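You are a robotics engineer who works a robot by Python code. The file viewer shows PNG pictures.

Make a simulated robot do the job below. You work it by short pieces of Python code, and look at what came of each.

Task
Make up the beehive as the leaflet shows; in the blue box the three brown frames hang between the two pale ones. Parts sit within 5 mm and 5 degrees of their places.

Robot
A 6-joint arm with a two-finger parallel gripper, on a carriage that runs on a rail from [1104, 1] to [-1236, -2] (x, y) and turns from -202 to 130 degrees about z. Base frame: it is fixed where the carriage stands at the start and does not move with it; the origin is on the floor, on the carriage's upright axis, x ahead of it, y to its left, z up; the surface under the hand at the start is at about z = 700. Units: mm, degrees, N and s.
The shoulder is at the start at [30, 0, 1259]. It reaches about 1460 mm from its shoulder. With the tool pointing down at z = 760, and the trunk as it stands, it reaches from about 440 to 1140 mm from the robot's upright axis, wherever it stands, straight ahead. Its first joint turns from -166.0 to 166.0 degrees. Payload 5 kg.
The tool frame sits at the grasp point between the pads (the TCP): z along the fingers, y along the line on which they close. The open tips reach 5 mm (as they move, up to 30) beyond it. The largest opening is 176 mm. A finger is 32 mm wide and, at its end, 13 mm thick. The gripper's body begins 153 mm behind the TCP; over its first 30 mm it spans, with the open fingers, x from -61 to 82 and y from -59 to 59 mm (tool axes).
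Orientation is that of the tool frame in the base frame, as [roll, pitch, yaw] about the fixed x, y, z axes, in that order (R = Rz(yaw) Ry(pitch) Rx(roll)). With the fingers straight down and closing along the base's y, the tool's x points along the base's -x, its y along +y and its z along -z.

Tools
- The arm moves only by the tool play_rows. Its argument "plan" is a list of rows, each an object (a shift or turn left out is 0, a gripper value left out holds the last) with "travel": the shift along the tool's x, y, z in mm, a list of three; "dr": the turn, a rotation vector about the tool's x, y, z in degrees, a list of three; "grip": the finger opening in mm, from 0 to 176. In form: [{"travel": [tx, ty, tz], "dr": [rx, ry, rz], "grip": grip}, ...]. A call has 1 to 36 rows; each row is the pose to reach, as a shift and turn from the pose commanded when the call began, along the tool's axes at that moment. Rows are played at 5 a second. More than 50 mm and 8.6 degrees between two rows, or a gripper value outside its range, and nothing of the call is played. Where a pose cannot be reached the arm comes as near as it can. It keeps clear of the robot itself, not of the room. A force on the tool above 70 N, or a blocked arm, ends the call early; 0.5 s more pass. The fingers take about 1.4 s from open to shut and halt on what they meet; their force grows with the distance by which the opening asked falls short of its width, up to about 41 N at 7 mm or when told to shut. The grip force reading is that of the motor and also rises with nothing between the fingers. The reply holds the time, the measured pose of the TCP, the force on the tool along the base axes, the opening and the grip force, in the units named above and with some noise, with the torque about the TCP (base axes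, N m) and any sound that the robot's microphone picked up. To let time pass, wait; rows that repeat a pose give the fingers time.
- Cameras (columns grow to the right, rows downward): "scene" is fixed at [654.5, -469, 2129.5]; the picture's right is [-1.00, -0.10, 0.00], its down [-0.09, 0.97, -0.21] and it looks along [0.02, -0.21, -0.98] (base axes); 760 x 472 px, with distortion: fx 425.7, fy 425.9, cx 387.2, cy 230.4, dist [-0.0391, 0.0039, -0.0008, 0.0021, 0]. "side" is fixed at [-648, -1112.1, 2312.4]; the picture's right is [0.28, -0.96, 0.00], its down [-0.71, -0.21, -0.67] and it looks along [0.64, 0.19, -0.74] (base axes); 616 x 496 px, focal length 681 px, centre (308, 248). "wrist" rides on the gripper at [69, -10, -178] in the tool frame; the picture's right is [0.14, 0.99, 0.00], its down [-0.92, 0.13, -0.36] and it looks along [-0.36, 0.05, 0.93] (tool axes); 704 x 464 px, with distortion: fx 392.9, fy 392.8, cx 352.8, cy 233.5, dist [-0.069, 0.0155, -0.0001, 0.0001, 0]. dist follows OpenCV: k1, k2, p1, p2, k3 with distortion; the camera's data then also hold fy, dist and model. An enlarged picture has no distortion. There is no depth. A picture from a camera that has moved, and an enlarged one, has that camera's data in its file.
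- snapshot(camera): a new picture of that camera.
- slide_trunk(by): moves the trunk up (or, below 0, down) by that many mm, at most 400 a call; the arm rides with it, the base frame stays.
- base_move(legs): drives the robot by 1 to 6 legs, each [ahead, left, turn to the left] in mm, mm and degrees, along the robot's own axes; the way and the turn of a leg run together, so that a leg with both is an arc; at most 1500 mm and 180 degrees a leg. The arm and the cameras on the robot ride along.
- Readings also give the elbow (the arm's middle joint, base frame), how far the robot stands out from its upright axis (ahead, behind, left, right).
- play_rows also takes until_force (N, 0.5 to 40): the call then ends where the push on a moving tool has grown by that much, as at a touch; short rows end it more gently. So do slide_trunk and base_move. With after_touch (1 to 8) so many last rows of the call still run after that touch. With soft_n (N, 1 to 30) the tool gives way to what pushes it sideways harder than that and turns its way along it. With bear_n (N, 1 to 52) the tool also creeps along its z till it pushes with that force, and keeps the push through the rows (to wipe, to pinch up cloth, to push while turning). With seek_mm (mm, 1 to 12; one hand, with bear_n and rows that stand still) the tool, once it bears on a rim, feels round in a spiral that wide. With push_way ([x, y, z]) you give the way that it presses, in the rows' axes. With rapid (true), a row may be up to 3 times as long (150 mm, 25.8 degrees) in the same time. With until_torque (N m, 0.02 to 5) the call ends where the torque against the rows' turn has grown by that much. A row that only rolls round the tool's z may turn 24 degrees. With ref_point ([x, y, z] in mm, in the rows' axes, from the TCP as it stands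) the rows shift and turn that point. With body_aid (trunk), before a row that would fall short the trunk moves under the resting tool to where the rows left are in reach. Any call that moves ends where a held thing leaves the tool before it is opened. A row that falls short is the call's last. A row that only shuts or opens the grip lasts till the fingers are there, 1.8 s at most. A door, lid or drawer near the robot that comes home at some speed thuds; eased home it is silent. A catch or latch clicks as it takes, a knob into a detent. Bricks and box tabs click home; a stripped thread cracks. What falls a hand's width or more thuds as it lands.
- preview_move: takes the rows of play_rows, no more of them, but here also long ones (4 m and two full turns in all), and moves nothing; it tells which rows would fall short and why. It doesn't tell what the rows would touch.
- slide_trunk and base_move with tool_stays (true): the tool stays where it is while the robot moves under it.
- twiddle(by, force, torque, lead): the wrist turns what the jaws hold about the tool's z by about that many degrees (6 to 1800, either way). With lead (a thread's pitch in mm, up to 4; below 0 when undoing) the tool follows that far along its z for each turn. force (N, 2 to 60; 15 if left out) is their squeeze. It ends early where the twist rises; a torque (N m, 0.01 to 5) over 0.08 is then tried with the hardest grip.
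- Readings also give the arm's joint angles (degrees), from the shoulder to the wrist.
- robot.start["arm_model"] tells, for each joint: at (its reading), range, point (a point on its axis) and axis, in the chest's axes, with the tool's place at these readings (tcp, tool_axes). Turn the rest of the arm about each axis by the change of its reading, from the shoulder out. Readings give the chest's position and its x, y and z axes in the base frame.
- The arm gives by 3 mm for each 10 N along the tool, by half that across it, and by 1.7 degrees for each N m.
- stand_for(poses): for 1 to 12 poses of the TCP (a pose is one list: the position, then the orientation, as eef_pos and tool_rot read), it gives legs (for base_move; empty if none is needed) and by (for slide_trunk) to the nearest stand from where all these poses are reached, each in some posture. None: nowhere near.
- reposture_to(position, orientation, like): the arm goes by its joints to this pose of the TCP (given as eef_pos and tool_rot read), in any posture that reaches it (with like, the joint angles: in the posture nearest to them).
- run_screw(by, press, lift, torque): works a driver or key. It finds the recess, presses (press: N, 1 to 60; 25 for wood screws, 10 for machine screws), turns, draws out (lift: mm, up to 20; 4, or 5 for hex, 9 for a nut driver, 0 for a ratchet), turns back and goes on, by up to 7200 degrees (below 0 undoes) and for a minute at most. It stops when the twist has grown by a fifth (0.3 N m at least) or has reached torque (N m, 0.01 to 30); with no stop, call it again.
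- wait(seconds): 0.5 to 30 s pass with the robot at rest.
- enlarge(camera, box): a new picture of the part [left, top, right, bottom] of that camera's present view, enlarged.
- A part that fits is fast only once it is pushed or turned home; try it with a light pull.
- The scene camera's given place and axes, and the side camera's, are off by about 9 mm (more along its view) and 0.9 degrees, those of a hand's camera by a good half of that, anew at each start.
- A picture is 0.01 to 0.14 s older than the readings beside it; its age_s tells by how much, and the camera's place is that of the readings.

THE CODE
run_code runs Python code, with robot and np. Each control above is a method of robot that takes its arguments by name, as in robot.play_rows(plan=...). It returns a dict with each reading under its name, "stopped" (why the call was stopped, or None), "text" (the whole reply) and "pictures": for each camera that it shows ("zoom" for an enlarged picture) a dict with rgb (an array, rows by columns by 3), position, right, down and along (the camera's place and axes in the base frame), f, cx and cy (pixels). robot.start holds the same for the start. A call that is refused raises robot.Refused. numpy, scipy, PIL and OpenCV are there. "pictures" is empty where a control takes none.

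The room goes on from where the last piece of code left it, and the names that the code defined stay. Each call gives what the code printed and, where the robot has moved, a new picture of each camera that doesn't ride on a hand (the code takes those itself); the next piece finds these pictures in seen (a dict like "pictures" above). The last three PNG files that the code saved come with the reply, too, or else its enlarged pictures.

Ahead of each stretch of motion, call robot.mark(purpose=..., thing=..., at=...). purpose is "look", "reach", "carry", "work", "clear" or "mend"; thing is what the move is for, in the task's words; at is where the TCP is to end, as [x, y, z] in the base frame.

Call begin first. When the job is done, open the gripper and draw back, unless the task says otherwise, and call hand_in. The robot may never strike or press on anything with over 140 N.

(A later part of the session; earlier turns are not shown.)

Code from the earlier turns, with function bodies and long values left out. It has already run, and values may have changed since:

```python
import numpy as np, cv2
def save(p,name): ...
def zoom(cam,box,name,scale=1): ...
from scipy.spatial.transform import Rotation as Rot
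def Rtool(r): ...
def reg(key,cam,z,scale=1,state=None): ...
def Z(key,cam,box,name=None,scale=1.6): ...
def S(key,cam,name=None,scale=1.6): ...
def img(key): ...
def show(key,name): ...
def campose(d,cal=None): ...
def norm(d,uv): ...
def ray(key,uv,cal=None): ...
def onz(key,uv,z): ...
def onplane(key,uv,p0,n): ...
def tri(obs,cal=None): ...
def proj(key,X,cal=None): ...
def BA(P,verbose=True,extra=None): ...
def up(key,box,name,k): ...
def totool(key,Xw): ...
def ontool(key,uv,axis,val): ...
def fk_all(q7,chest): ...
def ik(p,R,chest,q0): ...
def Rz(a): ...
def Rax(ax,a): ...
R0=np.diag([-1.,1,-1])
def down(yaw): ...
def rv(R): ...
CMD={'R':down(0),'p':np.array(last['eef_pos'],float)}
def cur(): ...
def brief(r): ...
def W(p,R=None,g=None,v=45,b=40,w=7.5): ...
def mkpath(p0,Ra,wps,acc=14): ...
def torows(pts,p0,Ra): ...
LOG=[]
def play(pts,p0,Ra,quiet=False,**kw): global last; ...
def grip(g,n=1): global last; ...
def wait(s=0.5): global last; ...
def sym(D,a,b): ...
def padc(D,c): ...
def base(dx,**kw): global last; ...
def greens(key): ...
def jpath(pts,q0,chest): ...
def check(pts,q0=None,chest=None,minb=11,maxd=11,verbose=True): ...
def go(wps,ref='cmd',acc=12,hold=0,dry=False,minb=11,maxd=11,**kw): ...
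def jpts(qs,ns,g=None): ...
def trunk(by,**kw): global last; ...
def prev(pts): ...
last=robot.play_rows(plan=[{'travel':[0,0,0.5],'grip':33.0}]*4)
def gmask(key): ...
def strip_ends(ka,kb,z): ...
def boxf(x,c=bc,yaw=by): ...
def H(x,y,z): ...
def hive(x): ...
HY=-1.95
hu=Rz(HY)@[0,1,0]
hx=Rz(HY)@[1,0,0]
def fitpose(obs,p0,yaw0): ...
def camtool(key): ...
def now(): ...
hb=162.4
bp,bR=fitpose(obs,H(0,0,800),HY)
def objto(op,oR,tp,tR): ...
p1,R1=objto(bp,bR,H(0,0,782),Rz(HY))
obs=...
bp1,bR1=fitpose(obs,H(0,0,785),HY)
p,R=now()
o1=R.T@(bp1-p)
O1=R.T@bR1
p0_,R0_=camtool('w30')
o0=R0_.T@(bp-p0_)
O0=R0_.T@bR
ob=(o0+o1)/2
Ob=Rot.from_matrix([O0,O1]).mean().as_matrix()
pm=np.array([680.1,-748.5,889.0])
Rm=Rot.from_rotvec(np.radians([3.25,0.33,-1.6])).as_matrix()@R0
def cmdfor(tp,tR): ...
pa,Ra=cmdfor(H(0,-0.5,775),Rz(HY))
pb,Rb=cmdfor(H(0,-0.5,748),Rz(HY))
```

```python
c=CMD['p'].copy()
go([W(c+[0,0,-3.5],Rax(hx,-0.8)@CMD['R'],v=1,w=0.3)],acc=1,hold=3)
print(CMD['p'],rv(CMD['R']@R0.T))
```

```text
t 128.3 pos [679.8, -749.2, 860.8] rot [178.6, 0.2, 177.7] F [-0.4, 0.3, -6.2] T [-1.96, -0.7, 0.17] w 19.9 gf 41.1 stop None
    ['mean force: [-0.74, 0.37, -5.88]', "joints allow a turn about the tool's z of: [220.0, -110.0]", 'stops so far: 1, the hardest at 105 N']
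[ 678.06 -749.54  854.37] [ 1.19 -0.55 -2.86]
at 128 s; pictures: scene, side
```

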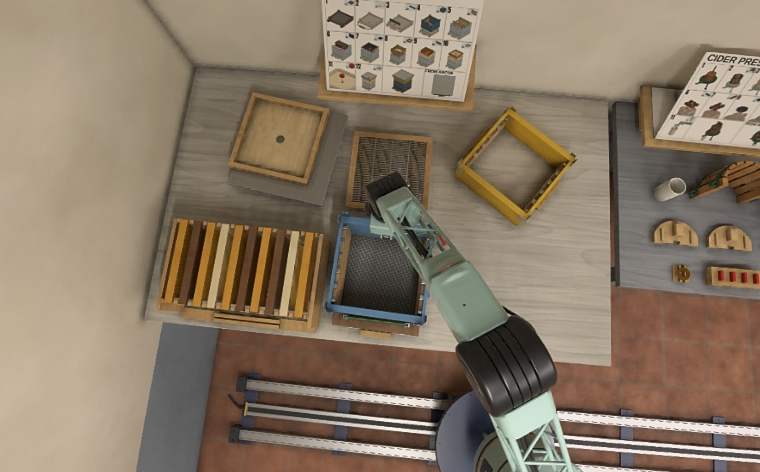

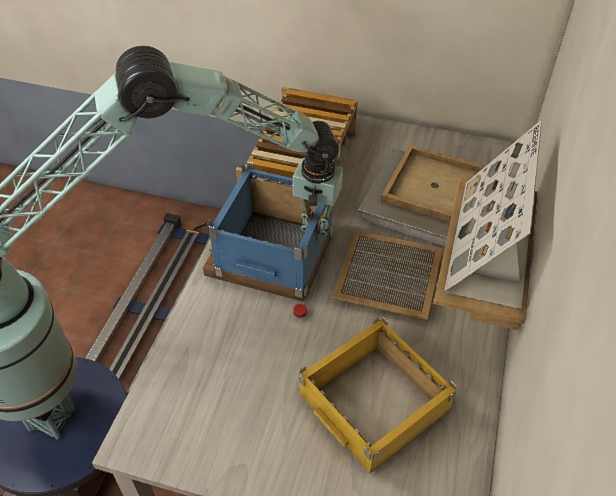

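```python
c=CMD['p'].copy()
go([W(c,Rax(hx,-1.2)@CMD['R'],v=1,w=0.4)],acc=1,hold=1)
robot.mark(purpose='clear',thing='blue box',at=[680,-749,990])
grip(34,2)
c=CMD['p'].copy(); print(c,rv(CMD['R']@R0.T),now()[0],rv(now()[1]@R0.T))
wp=[W(c+[0,0,110],CMD['R'],v=25,b=25),W([620,-587,1000],down(-90.55),v=35,w=7)]
pts,Q=go(wp,dry=True)
wp2=[W(c+[0,0,110],CMD['R'],v=25,b=25),W([620,-587,1000],down(89.45),v=35,w=7)]
pts,Q=go(wp2,dry=True)
for bx in [480,520,560]:
  for yaw in [-90.5,89.5]:
    print(bx,yaw,[ik(np.array(p),down(yaw),[bx,0,1037],[40,40,0,80,0,60,-40-yaw])[0].round(0)[[0,3,5,6]].tolist() for p in [[963,-587,890],[1271,-587,1080],[1315,-587,1000]]])
  for yaw in [-2,178-360]:
    print(bx,yaw,[ik(np.array(p),down(yaw),[bx,0,1037],[70,20,0,100,0,60,-70-yaw])[0].round(0)[[0,3,5,6]].tolist() for p in [[689,-531,935],[683,-707,1100],[689,-531,1160]]])
```

```text
t 129.4 pos [679.6, -749.3, 860.9] rot [178.7, 0.3, 177.7] F [-2.6, 1.9, 0.0] T [-1.22, 1.01, -0.44] w 19.9 gf 40.6 stop None
    ["joints allow a turn about the tool's z of: [220.0, -110.0]", 'stops so far: 1, the hardest at 105 N']
t 130.9 pos [679.9, -749.7, 860.5] rot [178.9, 0.1, 177.8] F [0.6, 0.2, 0.3] T [0.0, 0.0, 0.0] w 33.6 gf 0.1 stop None
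    ['mean force: [0.31, -0.29, -3.58]', "joints allow a turn about the tool's z of: [220.0, -110.0]", 'stops so far: 1, the hardest at 105 N']
[ 678.06 -749.54  854.37] [-0.01 -0.54 -2.85] [ 680.49 -749.57  862.4 ] [ 1.1  -0.19 -2.11]
check True 20 rows; min bend 50.5 max step [0.3 1.3 0.  2.  0.1 2.1 7.1] err 0.0 end [ 54.  27.   0. 102.   0.  51.  36.] elbow range 80.0 102.0
check True 21 rows; min bend 50.5 max step [0.3 1.2 0.  1.9 0.1 2.1 6.5] err 0.0 end [  54.   27.    0.  102.    0.   51. -144.] elbow range 80.0 102.0
480 -90.5 [[52.0, 105.0, 41.0, 38.0], [38.0, 57.0, 78.0, 53.0], [36.0, 55.0, 75.0, 54.0]]
480 89.5 [[52.0, 105.0, 41.0, -142.0], [38.0, 57.0, 78.0, -127.0], [36.0, 55.0, 75.0, -126.0]]
480 -2 [[71.0, 126.0, 34.0, -69.0], [76.0, 96.0, 61.0, -74.0], [71.0, 111.0, 62.0, -69.0]]
480 -182 [[71.0, 126.0, 34.0, 111.0], [76.0, 96.0, 61.0, 106.0], [71.0, 111.0, 62.0, 111.0]]
520 -90.5 [[55.0, 109.0, 39.0, 36.0], [39.0, 64.0, 75.0, 51.0], [37.0, 62.0, 71.0, 53.0]]
520 89.5 [[55.0, 109.0, 39.0, -144.0], [39.0, 64.0, 75.0, -129.0], [37.0, 62.0, 71.0, -127.0]]
520 -2 [[75.0, 128.0, 33.0, -73.0], [79.0, 97.0, 61.0, -77.0], [75.0, 112.0, 61.0, -73.0]]
520 -182 [[75.0, 128.0, 33.0, 107.0], [79.0, 97.0, 61.0, 103.0], [75.0, 112.0, 61.0, 107.0]]
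560 -90.5 [[58.0, 112.0, 37.0, 33.0], [41.0, 70.0, 72.0, 50.0], [39.0, 69.0, 67.0, 52.0]]
560 89.5 [[58.0, 112.0, 37.0, -147.0], [41.0, 70.0, 72.0, -130.0], [39.0, 69.0, 67.0, -128.0]]
560 -2 [[79.0, 129.0, 33.0, -77.0], [83.0, 98.0, 61.0, -81.0], [79.0, 113.0, 61.0, -77.0]]
560 -182 [[79.0, 129.0, 33.0, 103.0], [83.0, 98.0, 61.0, 99.0], [79.0, 113.0, 61.0, 103.0]]
at 131 s; pictures: scene, side
```

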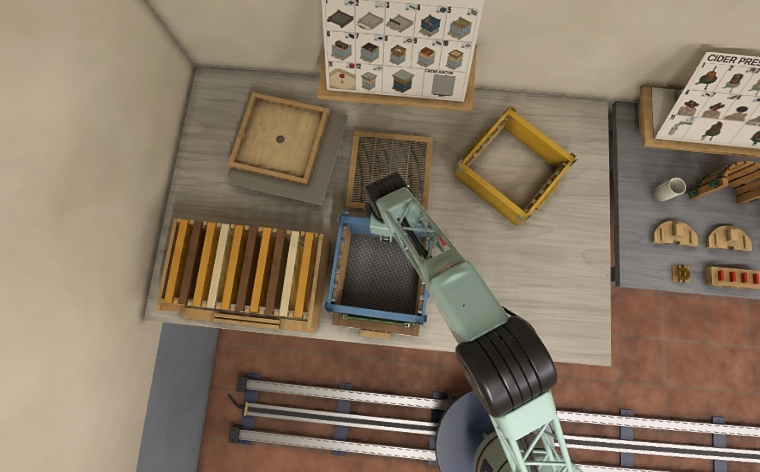

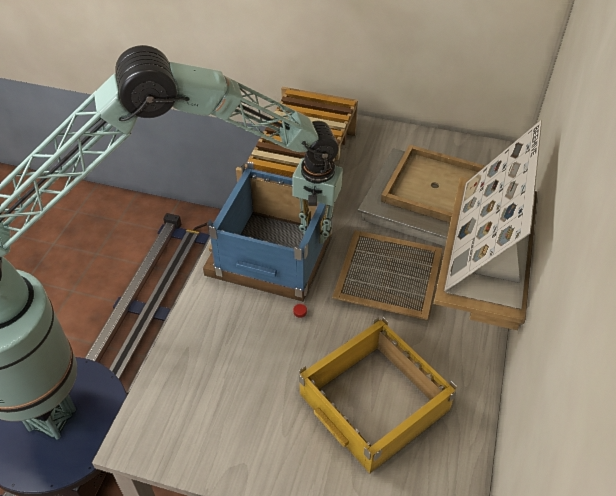

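```python
def resync(k=1.0):
    p,R=now(); p2,R2=cur(); p=(p+p2)/2; R=Rot.from_matrix([R,R2]).mean().as_matrix()
    dp=p-CMD['p']; dr=rv(R@CMD['R'].T); print('resync',dp,dr)
    CMD['p']=CMD['p']+k*dp; CMD['R']=Rot.from_rotvec(np.radians(k*dr)).as_matrix()@CMD['R']
resync()
c=CMD['p'].copy()
go([W(c+[0,0,110],down(-2),v=25,b=25),W([628,-587,985],down(-90.55),v=35,w=7,g=30)])
robot.mark(purpose='reach',thing='pale frame',at=[963,-587,887])
base(335)
resync(0.5)
S('w33','wrist','a.png',1.7)
Z('d33_a','side',[180,150,350,320],'b.png',1.8)
Z('s33_a','scene',[315,200,455,345],'c.png',1.6)
```

```text
resync [ 2.13 -0.1   7.08] [1.12 0.36 0.7 ]
t 135.3 pos [626.0, -580.0, 977.8] rot [179.8, 1.2, 89.3] F [0.6, -0.5, 0.4] T [-0.02, 0.02, -0.02] w 29.5 gf 0.1 stop None
    ["joints allow a turn about the tool's z of: [130.0, -210.0]", 'stops so far: 1, the hardest at 105 N']
t 137.6 pos [956.2, -580.3, 978.0] rot [180.0, 1.1, 89.4] F [-0.2, 1.0, -0.5] T [-0.02, 0.02, 0.03] w 29.5 gf 0.0 stop None
    ['stops so far: 1, the hardest at 105 N']
[490.7, 1.3, -0.1] [493.6, 0.6, 1036.4] [[1.0, 0.0006, 0.0], [-0.0006, 1.0, 0.0], [0.0, 0.0, 1.0]]
cmd [ 957.2 -587.3  984.9]
resync [-1.01  7.51 -6.38] [-1.17 -0.03 -0.05]
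at 138 s; pictures: scene, side, a.png, b.png, c.png
```

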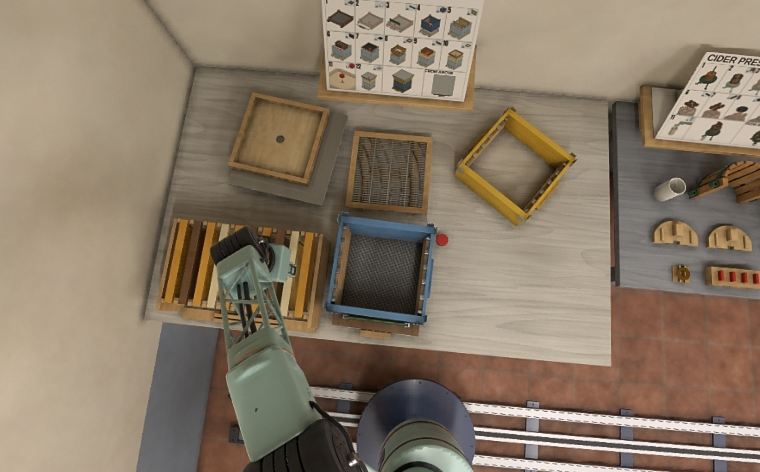

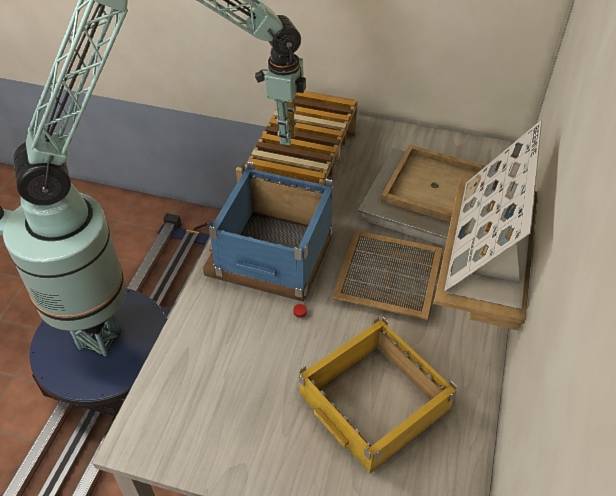

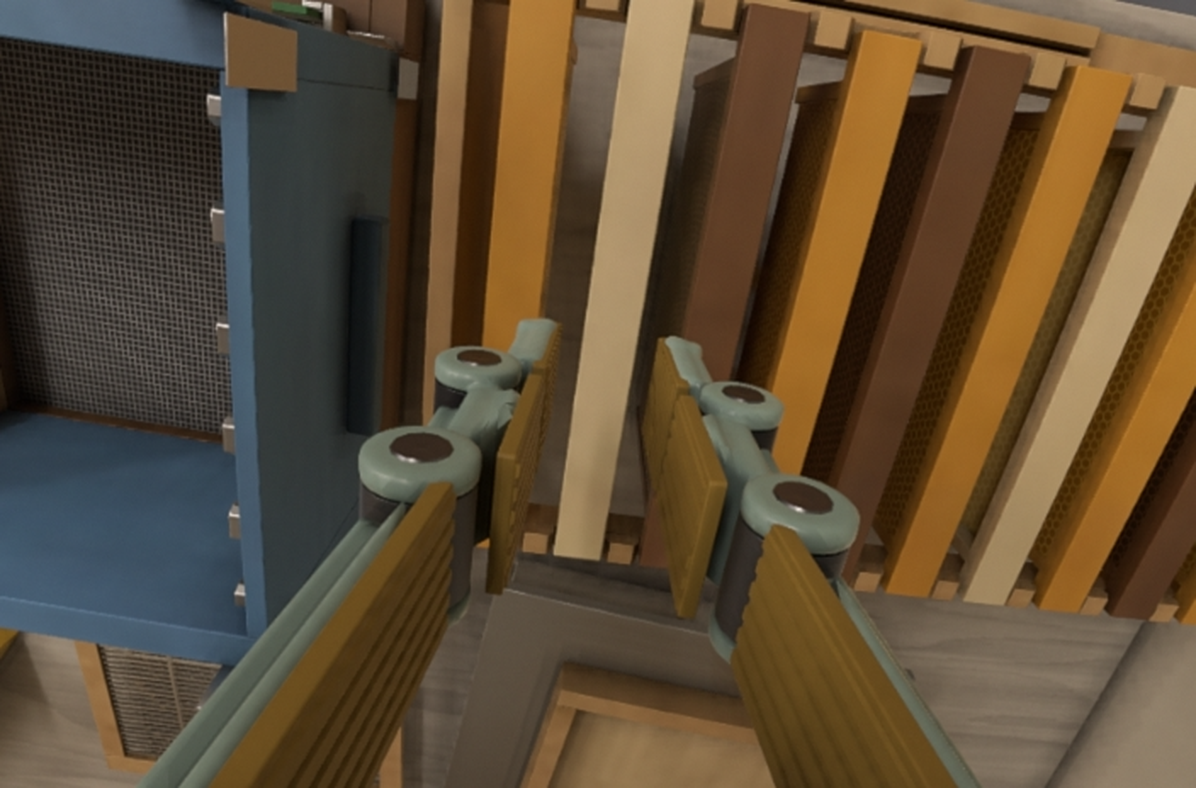

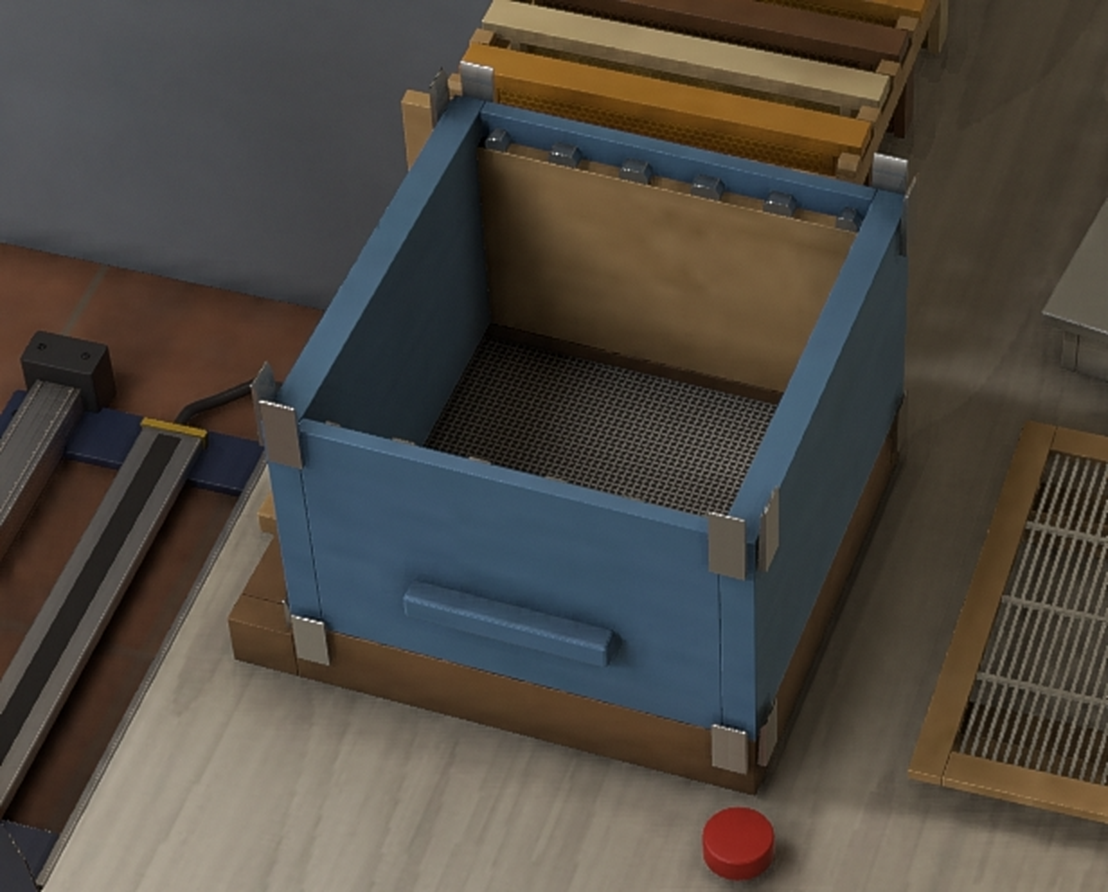

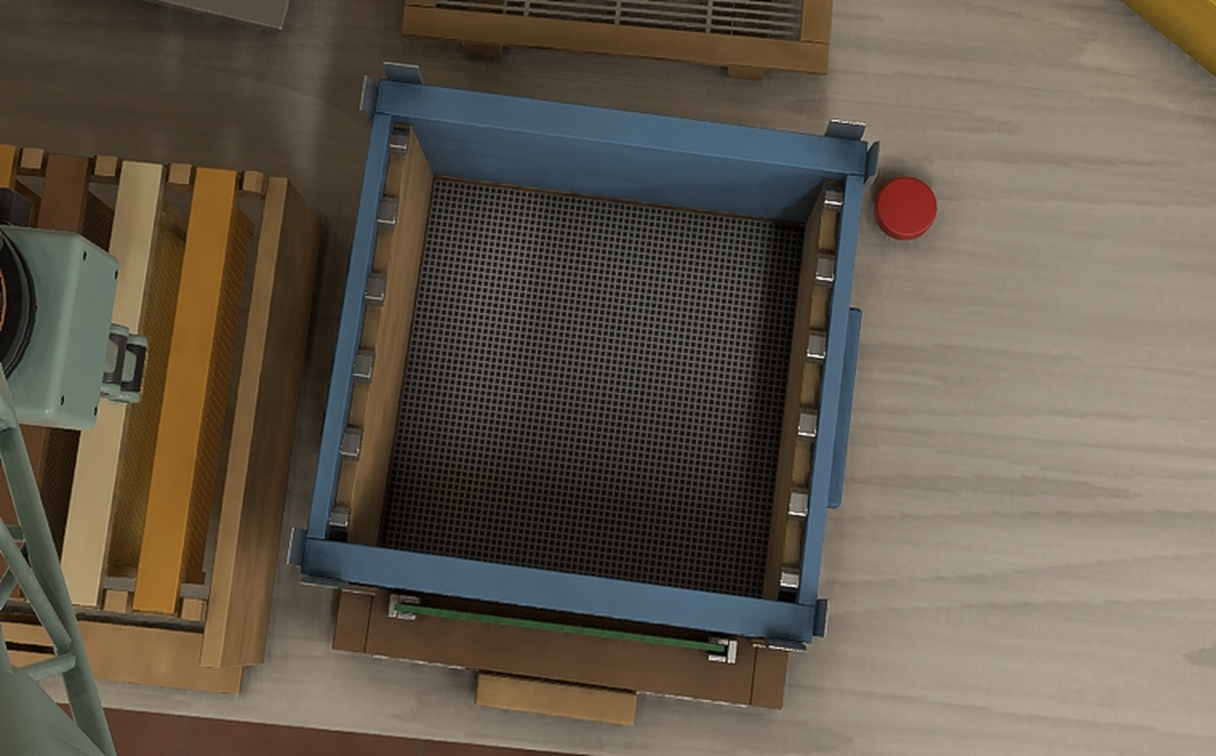

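```python
resync(1.0)
obs=[('d33_a',(492,322),(120,120,0)),('d33_a',(484,100),(140,120,hb)),('d33_a',(877,189),(140,-120,hb)),('d33_a',(870,200),(130,-120,hb)),('d33_a',(301,419),(-130,120,hb)),('d33_a',(730,517),(-130,-120,hb)),
('s33_a',(325,539),(130,120,hb)),('s33_a',(799,603),(-130,120,hb)),('s33_a',(391,117),(130,-120,hb)),('s33_a',(379,81),(140,-140,hb)),('s33_a',(846,174),(-130,-120,hb)),('s33_a',(867,141),(-140,-140,hb)),('s33_a',(302,571),(140,140,hb)),('s33_a',(810,641),(-140,140,hb)),
('w33',(222,70),(130,120,hb)),('w33',(246,637),(130,-120,hb))]
bp,bR=fitpose(obs,H(0,0,751),HY); print(bp,hive(bp),rv(Rz(-HY)@bR))
Z('s34_a','scene',[328,215,368,320],'a.png',1.6)
Z('d34_a','side',[245,160,340,200],'b.png',1.8)
Z('w34_a','wrist',[280,0,520,380],'c.png',1.7)
```

```text
resync [-0.51  3.75 -3.19] [-0.59 -0.01 -0.02]
res [2.1 1.8 1.8 2.5 2.2 5.4 2.8 1.3 1.4 1.7 1.7 1.7 5.5 5.1 1.2 6.3]
[ 686.15 -619.83  753.5 ] [  0.71  -1.14 753.5 ] [-0.12 -0.15  0.13]
at 138 s; pictures: a.png, b.png, c.png
```

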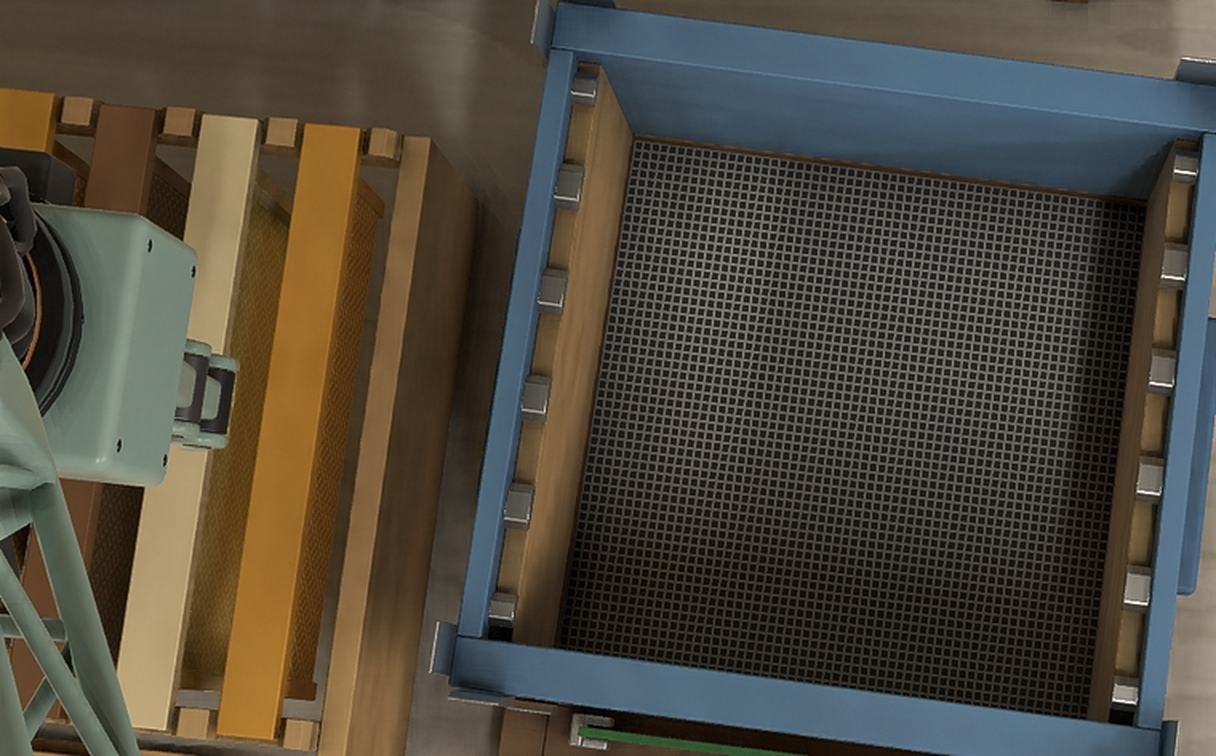

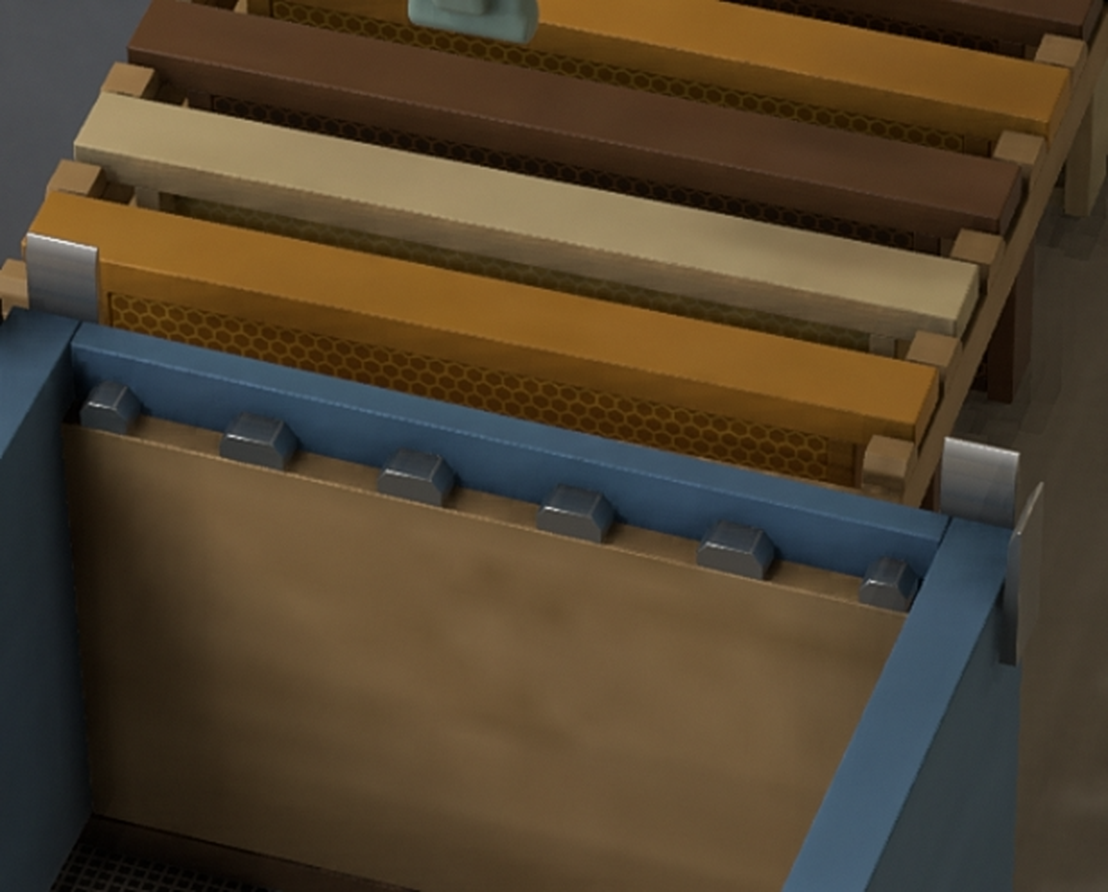

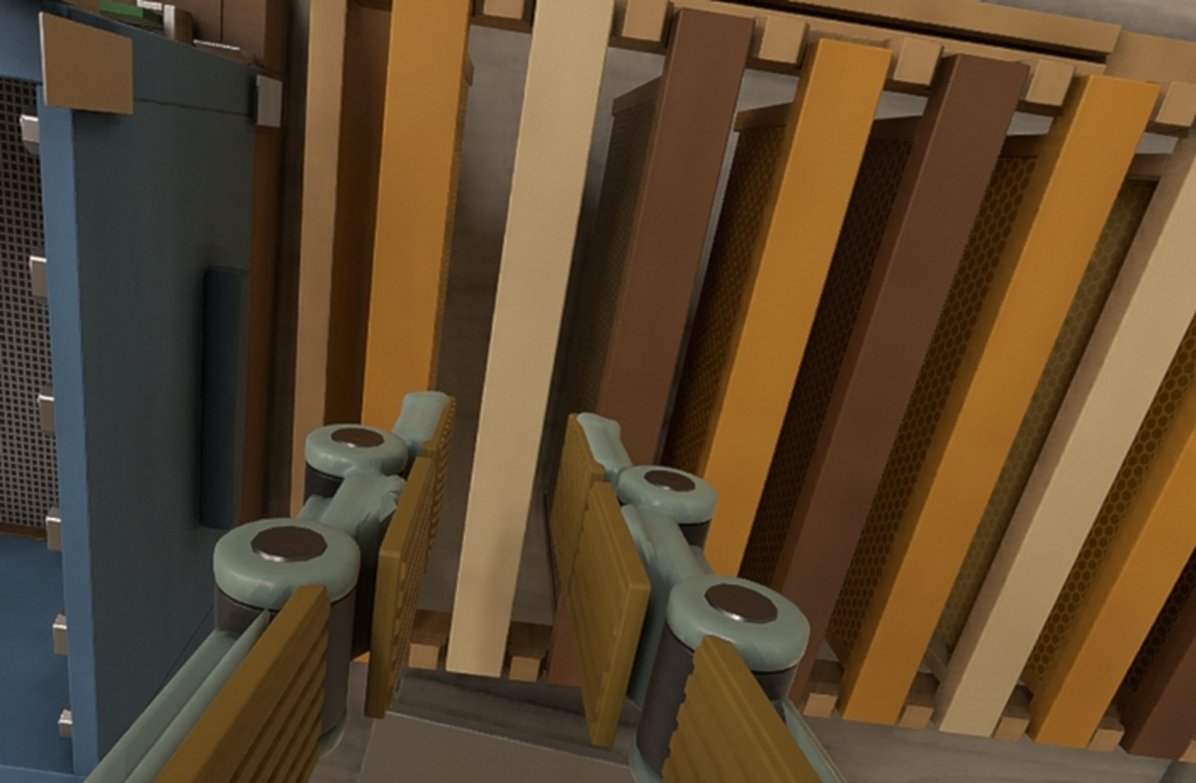

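```python
for a,b in [((72,352),(481,637)),((937,541),(575,53)),((905,614),(599,65))]:
    x,e=tri([('d34_a',a),('s34_a',b)]); print(hive(x),e)
for a,b in zip([(110,392),(259,425),(416,461),(575,496),(736,532),(889,570)][::-1],[(583,89),(567,183),(550,290),(533,397),(517,505),(501,606)]):
    x,e=tri([('d34_a',a),('s34_a',b)]); print('c',hive(x),e)
for uv in [(481,637),(575,53),(1201,132),(1137,725)]: print(hive(onz('s34_a',uv,915.5)))
for uv in [(1185,166),(1174,262),(1162,370),(1150,478),(1138,587),(1126,689)]: print('c-',hive(onz('s34_a',uv,905)))
print('pale')
for o in [[('s34_a',(201,114)),('w34_a',(499,676)),('d34_a',(979,266))],[('s34_a',(256,118)),('w34_a',(446,671)),('d34_a',(957,316))],[('s34_a',(168,729)),('d34_a',(74,143))],[('s34_a',(220,736)),('d34_a',(57,191))],[('s34_a',(304,124)),('d34_a',(938,370))]]:
    print(tri(o))
```

```text
[131.38 118.12 912.8 ] [0.2, 0.2]
[ 130.   -120.24  915.56] [0.0, 0.0]
[ 120.25 -117.66  899.02] [2.7, 2.7]
c [ 126.1  -108.26  905.19] [0.5, 0.5]
c [126.08 -67.51 906.96] [0.2, 0.2]
c [126.42 -23.19 906.43] [0.0, 0.0]
c [126.63  20.73 905.98] [0.0, 0.0]
c [126.3   64.35 906.5 ] [0.1, 0.1]
c [126.03 105.29 906.99] [0.6, 0.6]
[131.11 117.99 915.5 ]
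[ 130.   -120.25  915.5 ]
[-127.97 -120.51  915.5 ]
[-128.93  118.26  915.5 ]
c- [-123.79 -107.78  905.  ]
c- [-123.72  -67.63  905.  ]
c- [-123.8  -23.1  905. ]
c- [-123.88   20.79  905.  ]
c- [-124.     64.43  905.  ]
c- [-123.81  104.73  905.  ]
pale
(array([ 971.03, -712.2 ,  868.25]), [1.2, 1.5, 0.4])
(array([ 947.7 , -712.22,  869.45]), [0.9, 1.3, 0.5])
(array([ 948.89, -457.54,  869.84]), [0.0, 0.0])
(array([ 928.37, -458.15,  868.92]), [1.5, 1.5])
(array([ 928.67, -712.48,  866.44]), [0.1, 0.1])
at 138 s; pictures: none, as the robot has not moved
```

```python
BC=H(1.1,-1.25,0)
def BX(x,y,z): return BC+hx*x+hu*y+[0,0,z]
def inbox(x): d=np.array(x)-BC; return np.array([d@hx,d@hu,x[2]])
fp=np.array([960.0,-584.9,887.0]); Rr=down(-90.3)
go([W(fp+[0,0,40],Rr,v=25,b=15),W(fp+[0,0,19],Rr,v=10)],hold=1)
p,R=now(); print(p-fp,rv(R@Rr.T))
S('w35','wrist','a.png',1.7)
```

```text
t 139.3 pos [960.8, -584.7, 905.5] rot [-179.9, 0.1, 89.4] F [0.2, 0.4, 0.6] T [0.0, -0.01, 0.02] w 29.5 gf 0.0 stop None
    ["joints allow a turn about the tool's z of: [130.0, -210.0]", 'stops so far: 1, the hardest at 105 N']
[-0.29 -0.32 19.15] [-0.22 -0.03 -0.24]
at 139 s; pictures: scene, side, a.png
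```

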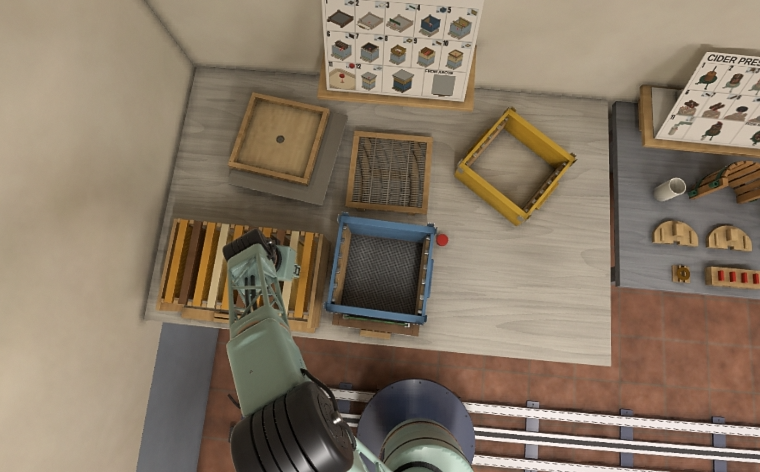

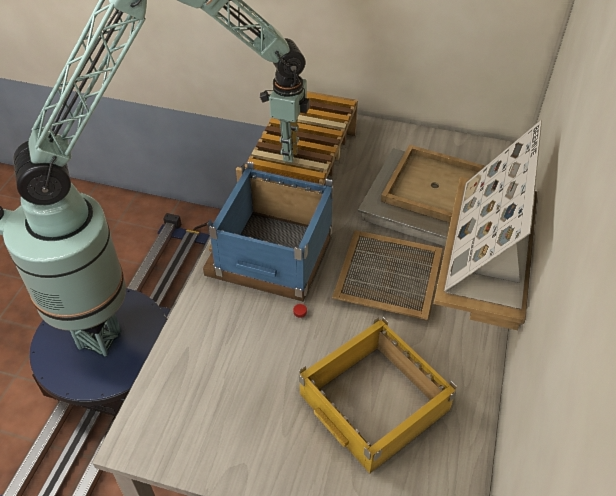

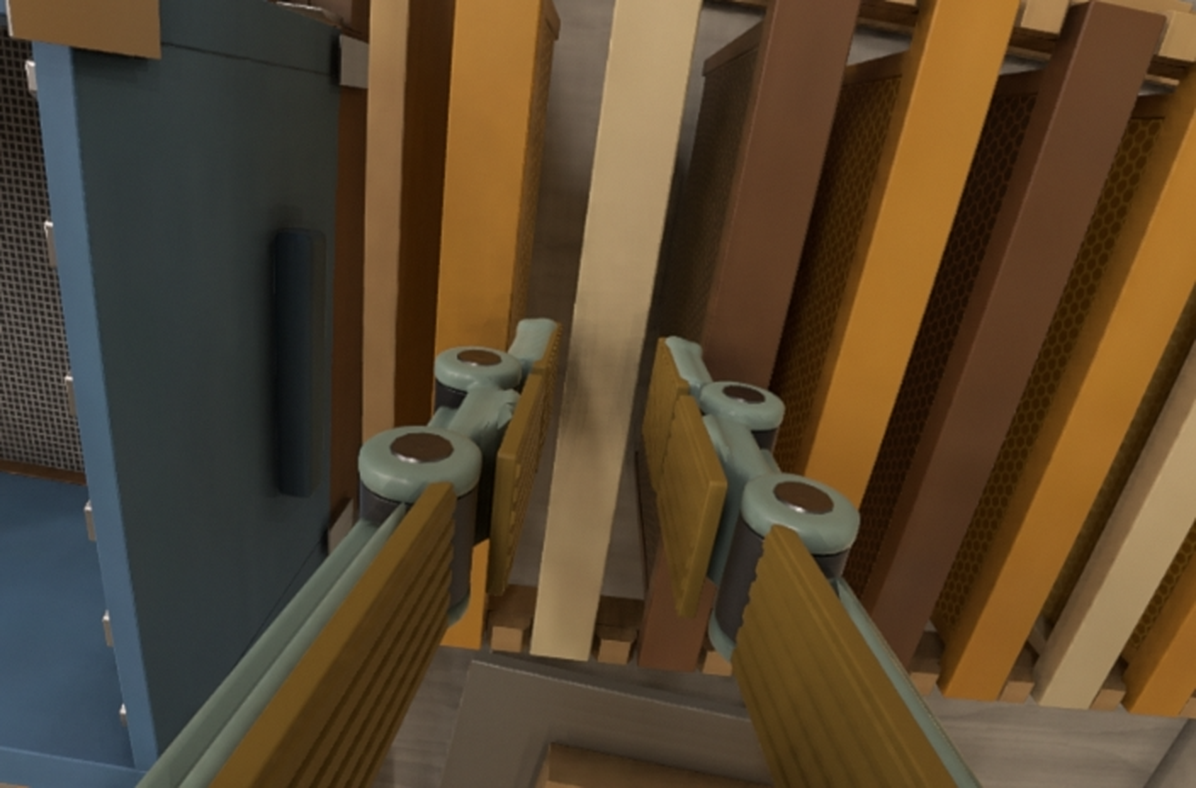

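```python
print([onz('w35',uv,868.5) for uv in [(530,655),(588,660),(615,0),(703,0)]])
go([W(fp,Rr,v=8)],until_force=6)
grip(0)
gp_,gR_=now(); print(gp_-fp,rv(gR_@Rr.T))
S('w36','wrist',None,1.7)
robot.mark(purpose='carry',thing='pale frame',at=list(BX(0,-88,928)))
c=CMD['p'].copy(); Rb=down(HY)
wp=[W(c+[0,0,30],Rr,v=12,b=10),W(c+[0,0,262],Rr,v=38,b=35),W(BX(0,-88,1149),Rb,v=35,w=6.5,b=35),W(BX(0,-88,1100),Rb,v=20)]
pts,Q=go(wp,dry=True,acc=10)
go(wp,acc=10,hold=2)
S('w37','wrist','a.png',1.7)
Z('d37_a','side',[180,110,350,280],'b.png',1.8)
Z('s37_a','scene',[315,190,455,335],'c.png',1.6)
```

```text
[array([ 945.41, -712.07,  868.5 ]), array([ 969.04, -711.28,  868.5 ]), array([ 947.4 , -477.88,  868.5 ]), array([ 971.64, -474.59,  868.5 ])]
t 140.6 pos [960.4, -585.8, 886.1] rot [180.0, 0.0, 89.8] F [-0.4, 0.5, 0.4] T [-0.02, 0.01, 0.0] w 29.5 gf 0.1 stop None
    ["joints allow a turn about the tool's z of: [130.0, -210.0]", 'stops so far: 1, the hardest at 105 N']
t 141.1 pos [960.5, -585.8, 885.9] rot [180.0, 0.0, 89.7] F [-0.3, 0.9, -0.3] T [0.0, 0.0, -0.04] w 23.9 gf 40.4 stop None
    ['mean force: [-0.06, 0.14, 0.2]', "joints allow a turn about the tool's z of: [130.0, -210.0]", 'stops so far: 1, the hardest at 105 N']
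[-0.54  0.9   0.18] [-0.07 -0.05  0.08]
check True 27 rows; min bend 40.1 max step [1.7 1.8 0.  2.6 0.  4.  8.1] err 0.0 end [ 77.  23.   0.  96.   0.  61. -75.] elbow range 92.0 107.0
t 147.0 pos [622.0, -733.8, 1095.7] rot [-179.8, -3.0, 178.8] F [7.6, -0.1, 14.7] T [-0.03, 0.1, 0.01] w 23.9 gf 40.4 stop None
    ['mean force: [8.19, 0.43, 15.58]', "joints allow a turn about the tool's z of: [250.0, -90.0]", 'stops so far: 1, the hardest at 105 N']
at 147 s; pictures: scene, side, a.png, b.png, c.png
```

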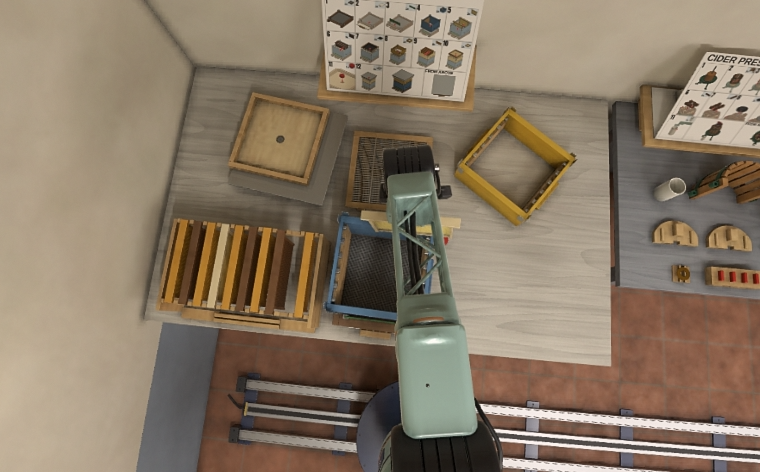

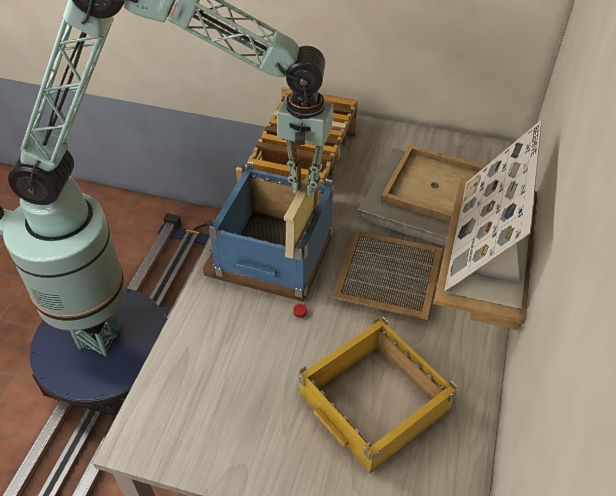

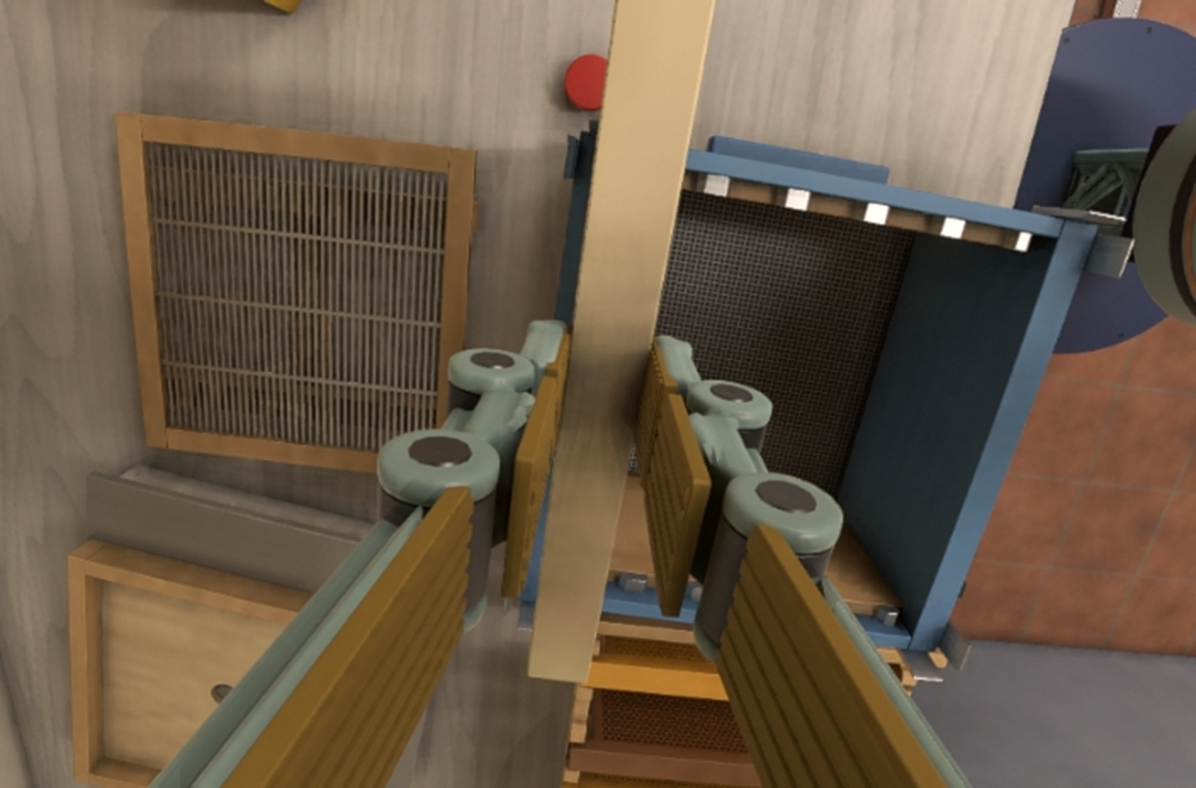

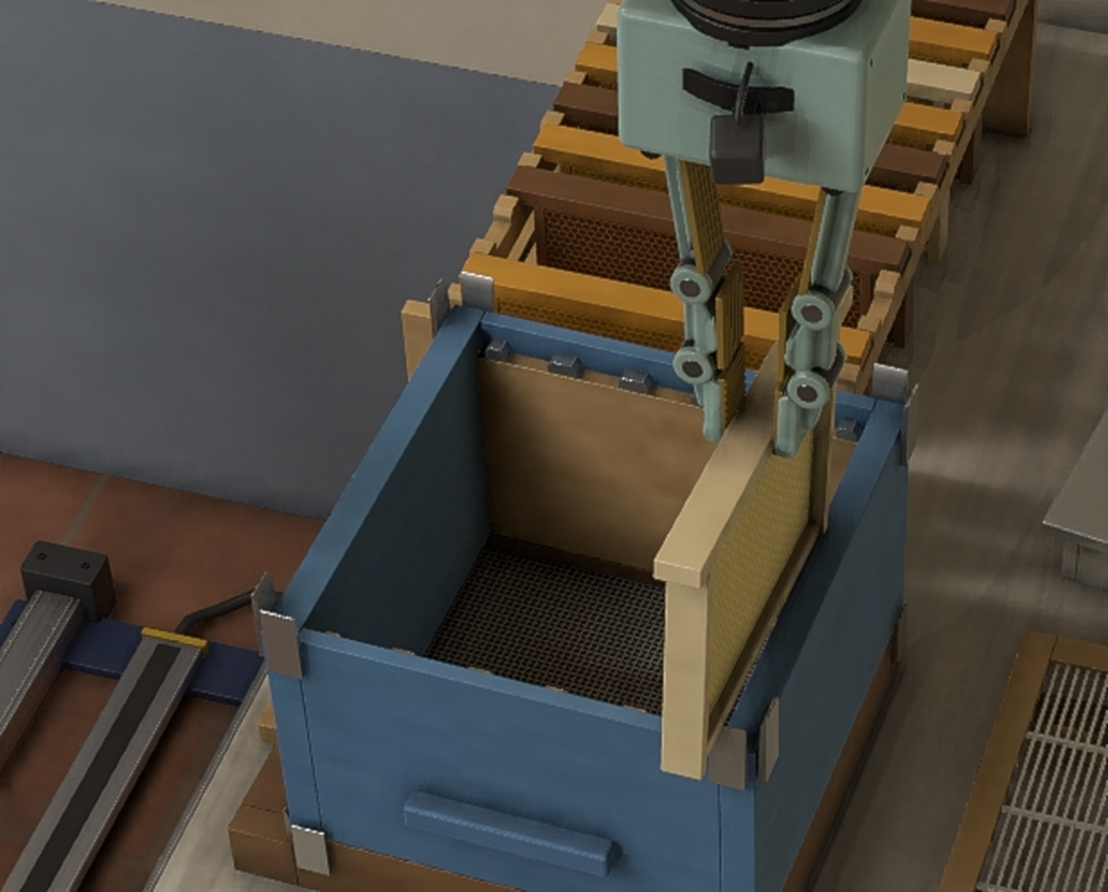

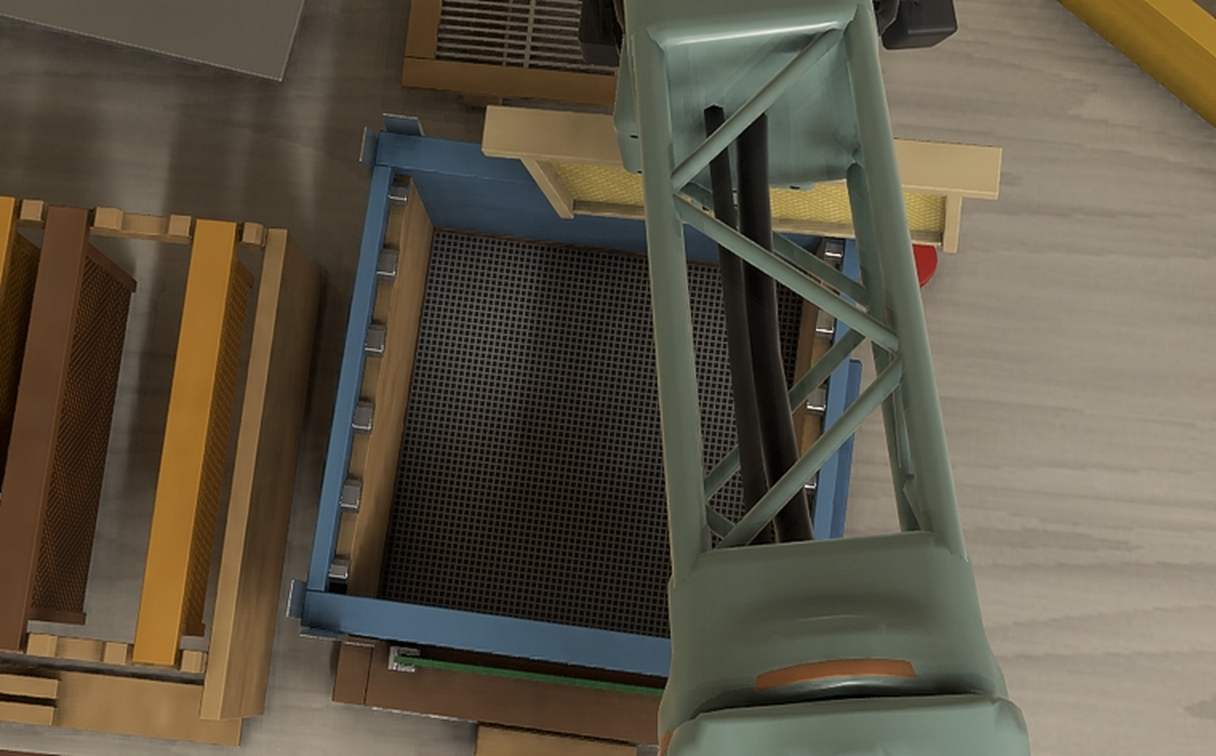

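```python
print(last['text']); print(CMD['p'],rv(CMD['R']@R0.T),now()[0],rv(now()[1]@R0.T))
print(LOG[-2])
pts=mkpath(c,Rr,wp,10)
for (p,R,g),q in zip(pts,Q): print(p,rv(R@R0.T).round(1),q.round(1))
show('w36','a.png')
```

```text
time: 147.0
eef_pos: [622.0, -733.8, 1095.7]
tool_rot: [-179.8, -3.0, 178.8]
wrist_force: [7.6, -0.1, 14.7]
mean force: [8.19, 0.43, 15.58]
ft_torque: [-0.03, 0.1, 0.01]
grip_width: 23.9
grasp_force: 40.4
joint angles: [81.1, 24.2, 0.0, 94.1, -3.3, 62.2, -78.3]
elbow: [573.9, -302.7, 1610.3]
joints allow a turn about the tool's z of: [250.0, -90.0]
trunk travel left (down, up): [-4.0, 346.0]
robot x, y, heading: [494.5, -1.6, 0.1]
stands out: [839.0, 1961.0, 351.0, 793.0]
chest position: [494.6, 1.6, 1036.9]
chest axes: [[1.0, 0.0007, -0.0002], [-0.0007, 1.0, -0.0005], [0.0002, 0.0005, 1.0]]
stops so far: 1, the hardest at 105 N
[ 683.54 -707.9  1100.  ] [ 0.    0.   -1.95] [ 623.   -731.74 1096.17] [ 0.    2.94 -1.17]
time: 140.6
eef_pos: [960.4, -585.8, 886.1]
tool_rot: [180.0, 0.0, 89.8]
wrist_force: [-0.4, 0.5, 0.4]
ft_torque: [-0.02, 0.01, 0.0]
grip_width: 29.5
grasp_force: 0.1
joint angles: [53.4, 33.5, 0.0, 107.0, 0.0, 39.5, 36.8]
elbow: [758.5, -315.5, 1554.0]
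joints allow a turn about the tool's z of: [130.0, -210.0]
trunk travel left (down, up): [-4.0, 346.0]
robot x, y, heading: [494.5, -1.6, 0.1]
stands out: [839.0, 1961.0, 350.0, 659.0]
chest position: [494.4, 1.2, 1036.9]
chest axes: [[1.0, 0.0007, 0.0], [-0.0007, 1.0, 0.0], [0.0, 0.0, 1.0]]
stops so far: 1, the hardest at 105 N
[ 960.   -584.9   892.74] [ -0.   -0.  -90.3] [ 53.4  33.1   0.  106.8   0.   40.1  36.9]
[ 960.   -584.9   904.35] [ -0.   -0.  -90.3] [ 53.4  32.4   0.  106.3   0.   41.3  36.9]
[ 960.   -584.9   916.06] [ -0.   -0.  -90.3] [ 53.4  31.7   0.  105.9   0.   42.4  36.9]
[ 960.   -584.9   932.64] [ -0.   -0.  -90.3] [ 53.4  30.7   0.  105.2   0.   44.1  36.9]
[ 960.   -584.9   958.74] [ -0.   -0.  -90.3] [ 53.4  29.3   0.  104.    0.   46.7  36.9]
[ 960.   -584.9   993.77] [ -0.   -0.  -90.3] [ 53.4  27.5   0.  102.2   0.   50.3  36.9]
[ 960.   -584.9  1030.83] [ -0.   -0.  -90.3] [ 53.4  25.7   0.  100.1   0.   54.2  36.9]
[ 960.   -584.9  1067.89] [ -0.   -0.  -90.3] [53.4 24.2  0.  97.7  0.  58.1 36.9]
[ 960.   -584.9  1104.94] [ -0.   -0.  -90.3] [53.4 22.8  0.  95.1  0.  62.1 36.9]
[ 955.2  -587.04 1140.69] [  0.    0.  -88.8] [53.8 21.6  0.  92.4  0.  66.  35. ]
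[ 935.93 -595.61 1149.  ] [  0.    0.  -82.6] [55.4 21.   0.  92.3  0.  66.7 27.2]
[ 916.09 -604.44 1149.  ] [  0.    0.  -76.3] [57.1 20.7  0.  92.8  0.  66.5 19.2]
[ 896.26 -613.26 1149.  ] [  0.    0.  -69.9] [58.8 20.5  0.  93.2  0.  66.3 11.1]
[ 876.42 -622.09 1149.  ] [  0.    0.  -63.6] [60.5 20.3  0.  93.5  0.  66.2  3.1]
[ 856.59 -630.91 1149.  ] [  0.    0.  -57.3] [62.3 20.1  0.  93.8  0.  66.1 -5. ]
[ 836.76 -639.73 1149.  ] [  0.    0.  -50.9] [ 64.   20.    0.   93.9   0.   66.1 -13.1]
[ 816.92 -648.56 1149.  ] [  0.    0.  -44.6] [ 65.8  20.    0.   94.    0.   66.  -21.2]
[ 797.09 -657.38 1149.  ] [  0.    0.  -38.2] [ 67.5  20.    0.   93.9   0.   66.1 -29.3]
[ 777.25 -666.21 1149.  ] [  0.    0.  -31.9] [ 69.2  20.1   0.   93.8   0.   66.1 -37.3]
[ 757.42 -675.03 1149.  ] [  0.    0.  -25.6] [ 71.   20.2   0.   93.6   0.   66.2 -45.4]
[ 737.59 -683.86 1149.  ] [  0.    0.  -19.2] [ 72.7  20.4   0.   93.3   0.   66.3 -53.5]
[ 717.75 -692.68 1149.  ] [  0.    0.  -12.9] [ 74.4  20.6   0.   92.9   0.   66.4 -61.5]
[ 700.28 -700.46 1148.93] [ 0.   0.  -7.3] [ 75.9  20.9   0.   92.5   0.   66.6 -68.6]
[ 687.88 -705.98 1139.78] [ 0.   0.  -3.3] [ 77.   21.4   0.   92.9   0.   65.7 -73.6]
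[ 683.75 -707.81 1120.95] [ 0.  0. -2.] [ 77.3  22.    0.   94.3   0.   63.7 -75.3]
[ 683.54 -707.9  1105.74] [ 0.  0. -2.] [ 77.3  22.5   0.   95.5   0.   62.  -75.4]
[ 683.54 -707.9  1100.  ] [ 0.  0. -2.] [ 77.3  22.7   0.   95.9   0.   61.4 -75.4]
at 147 s; pictures: a.png
```

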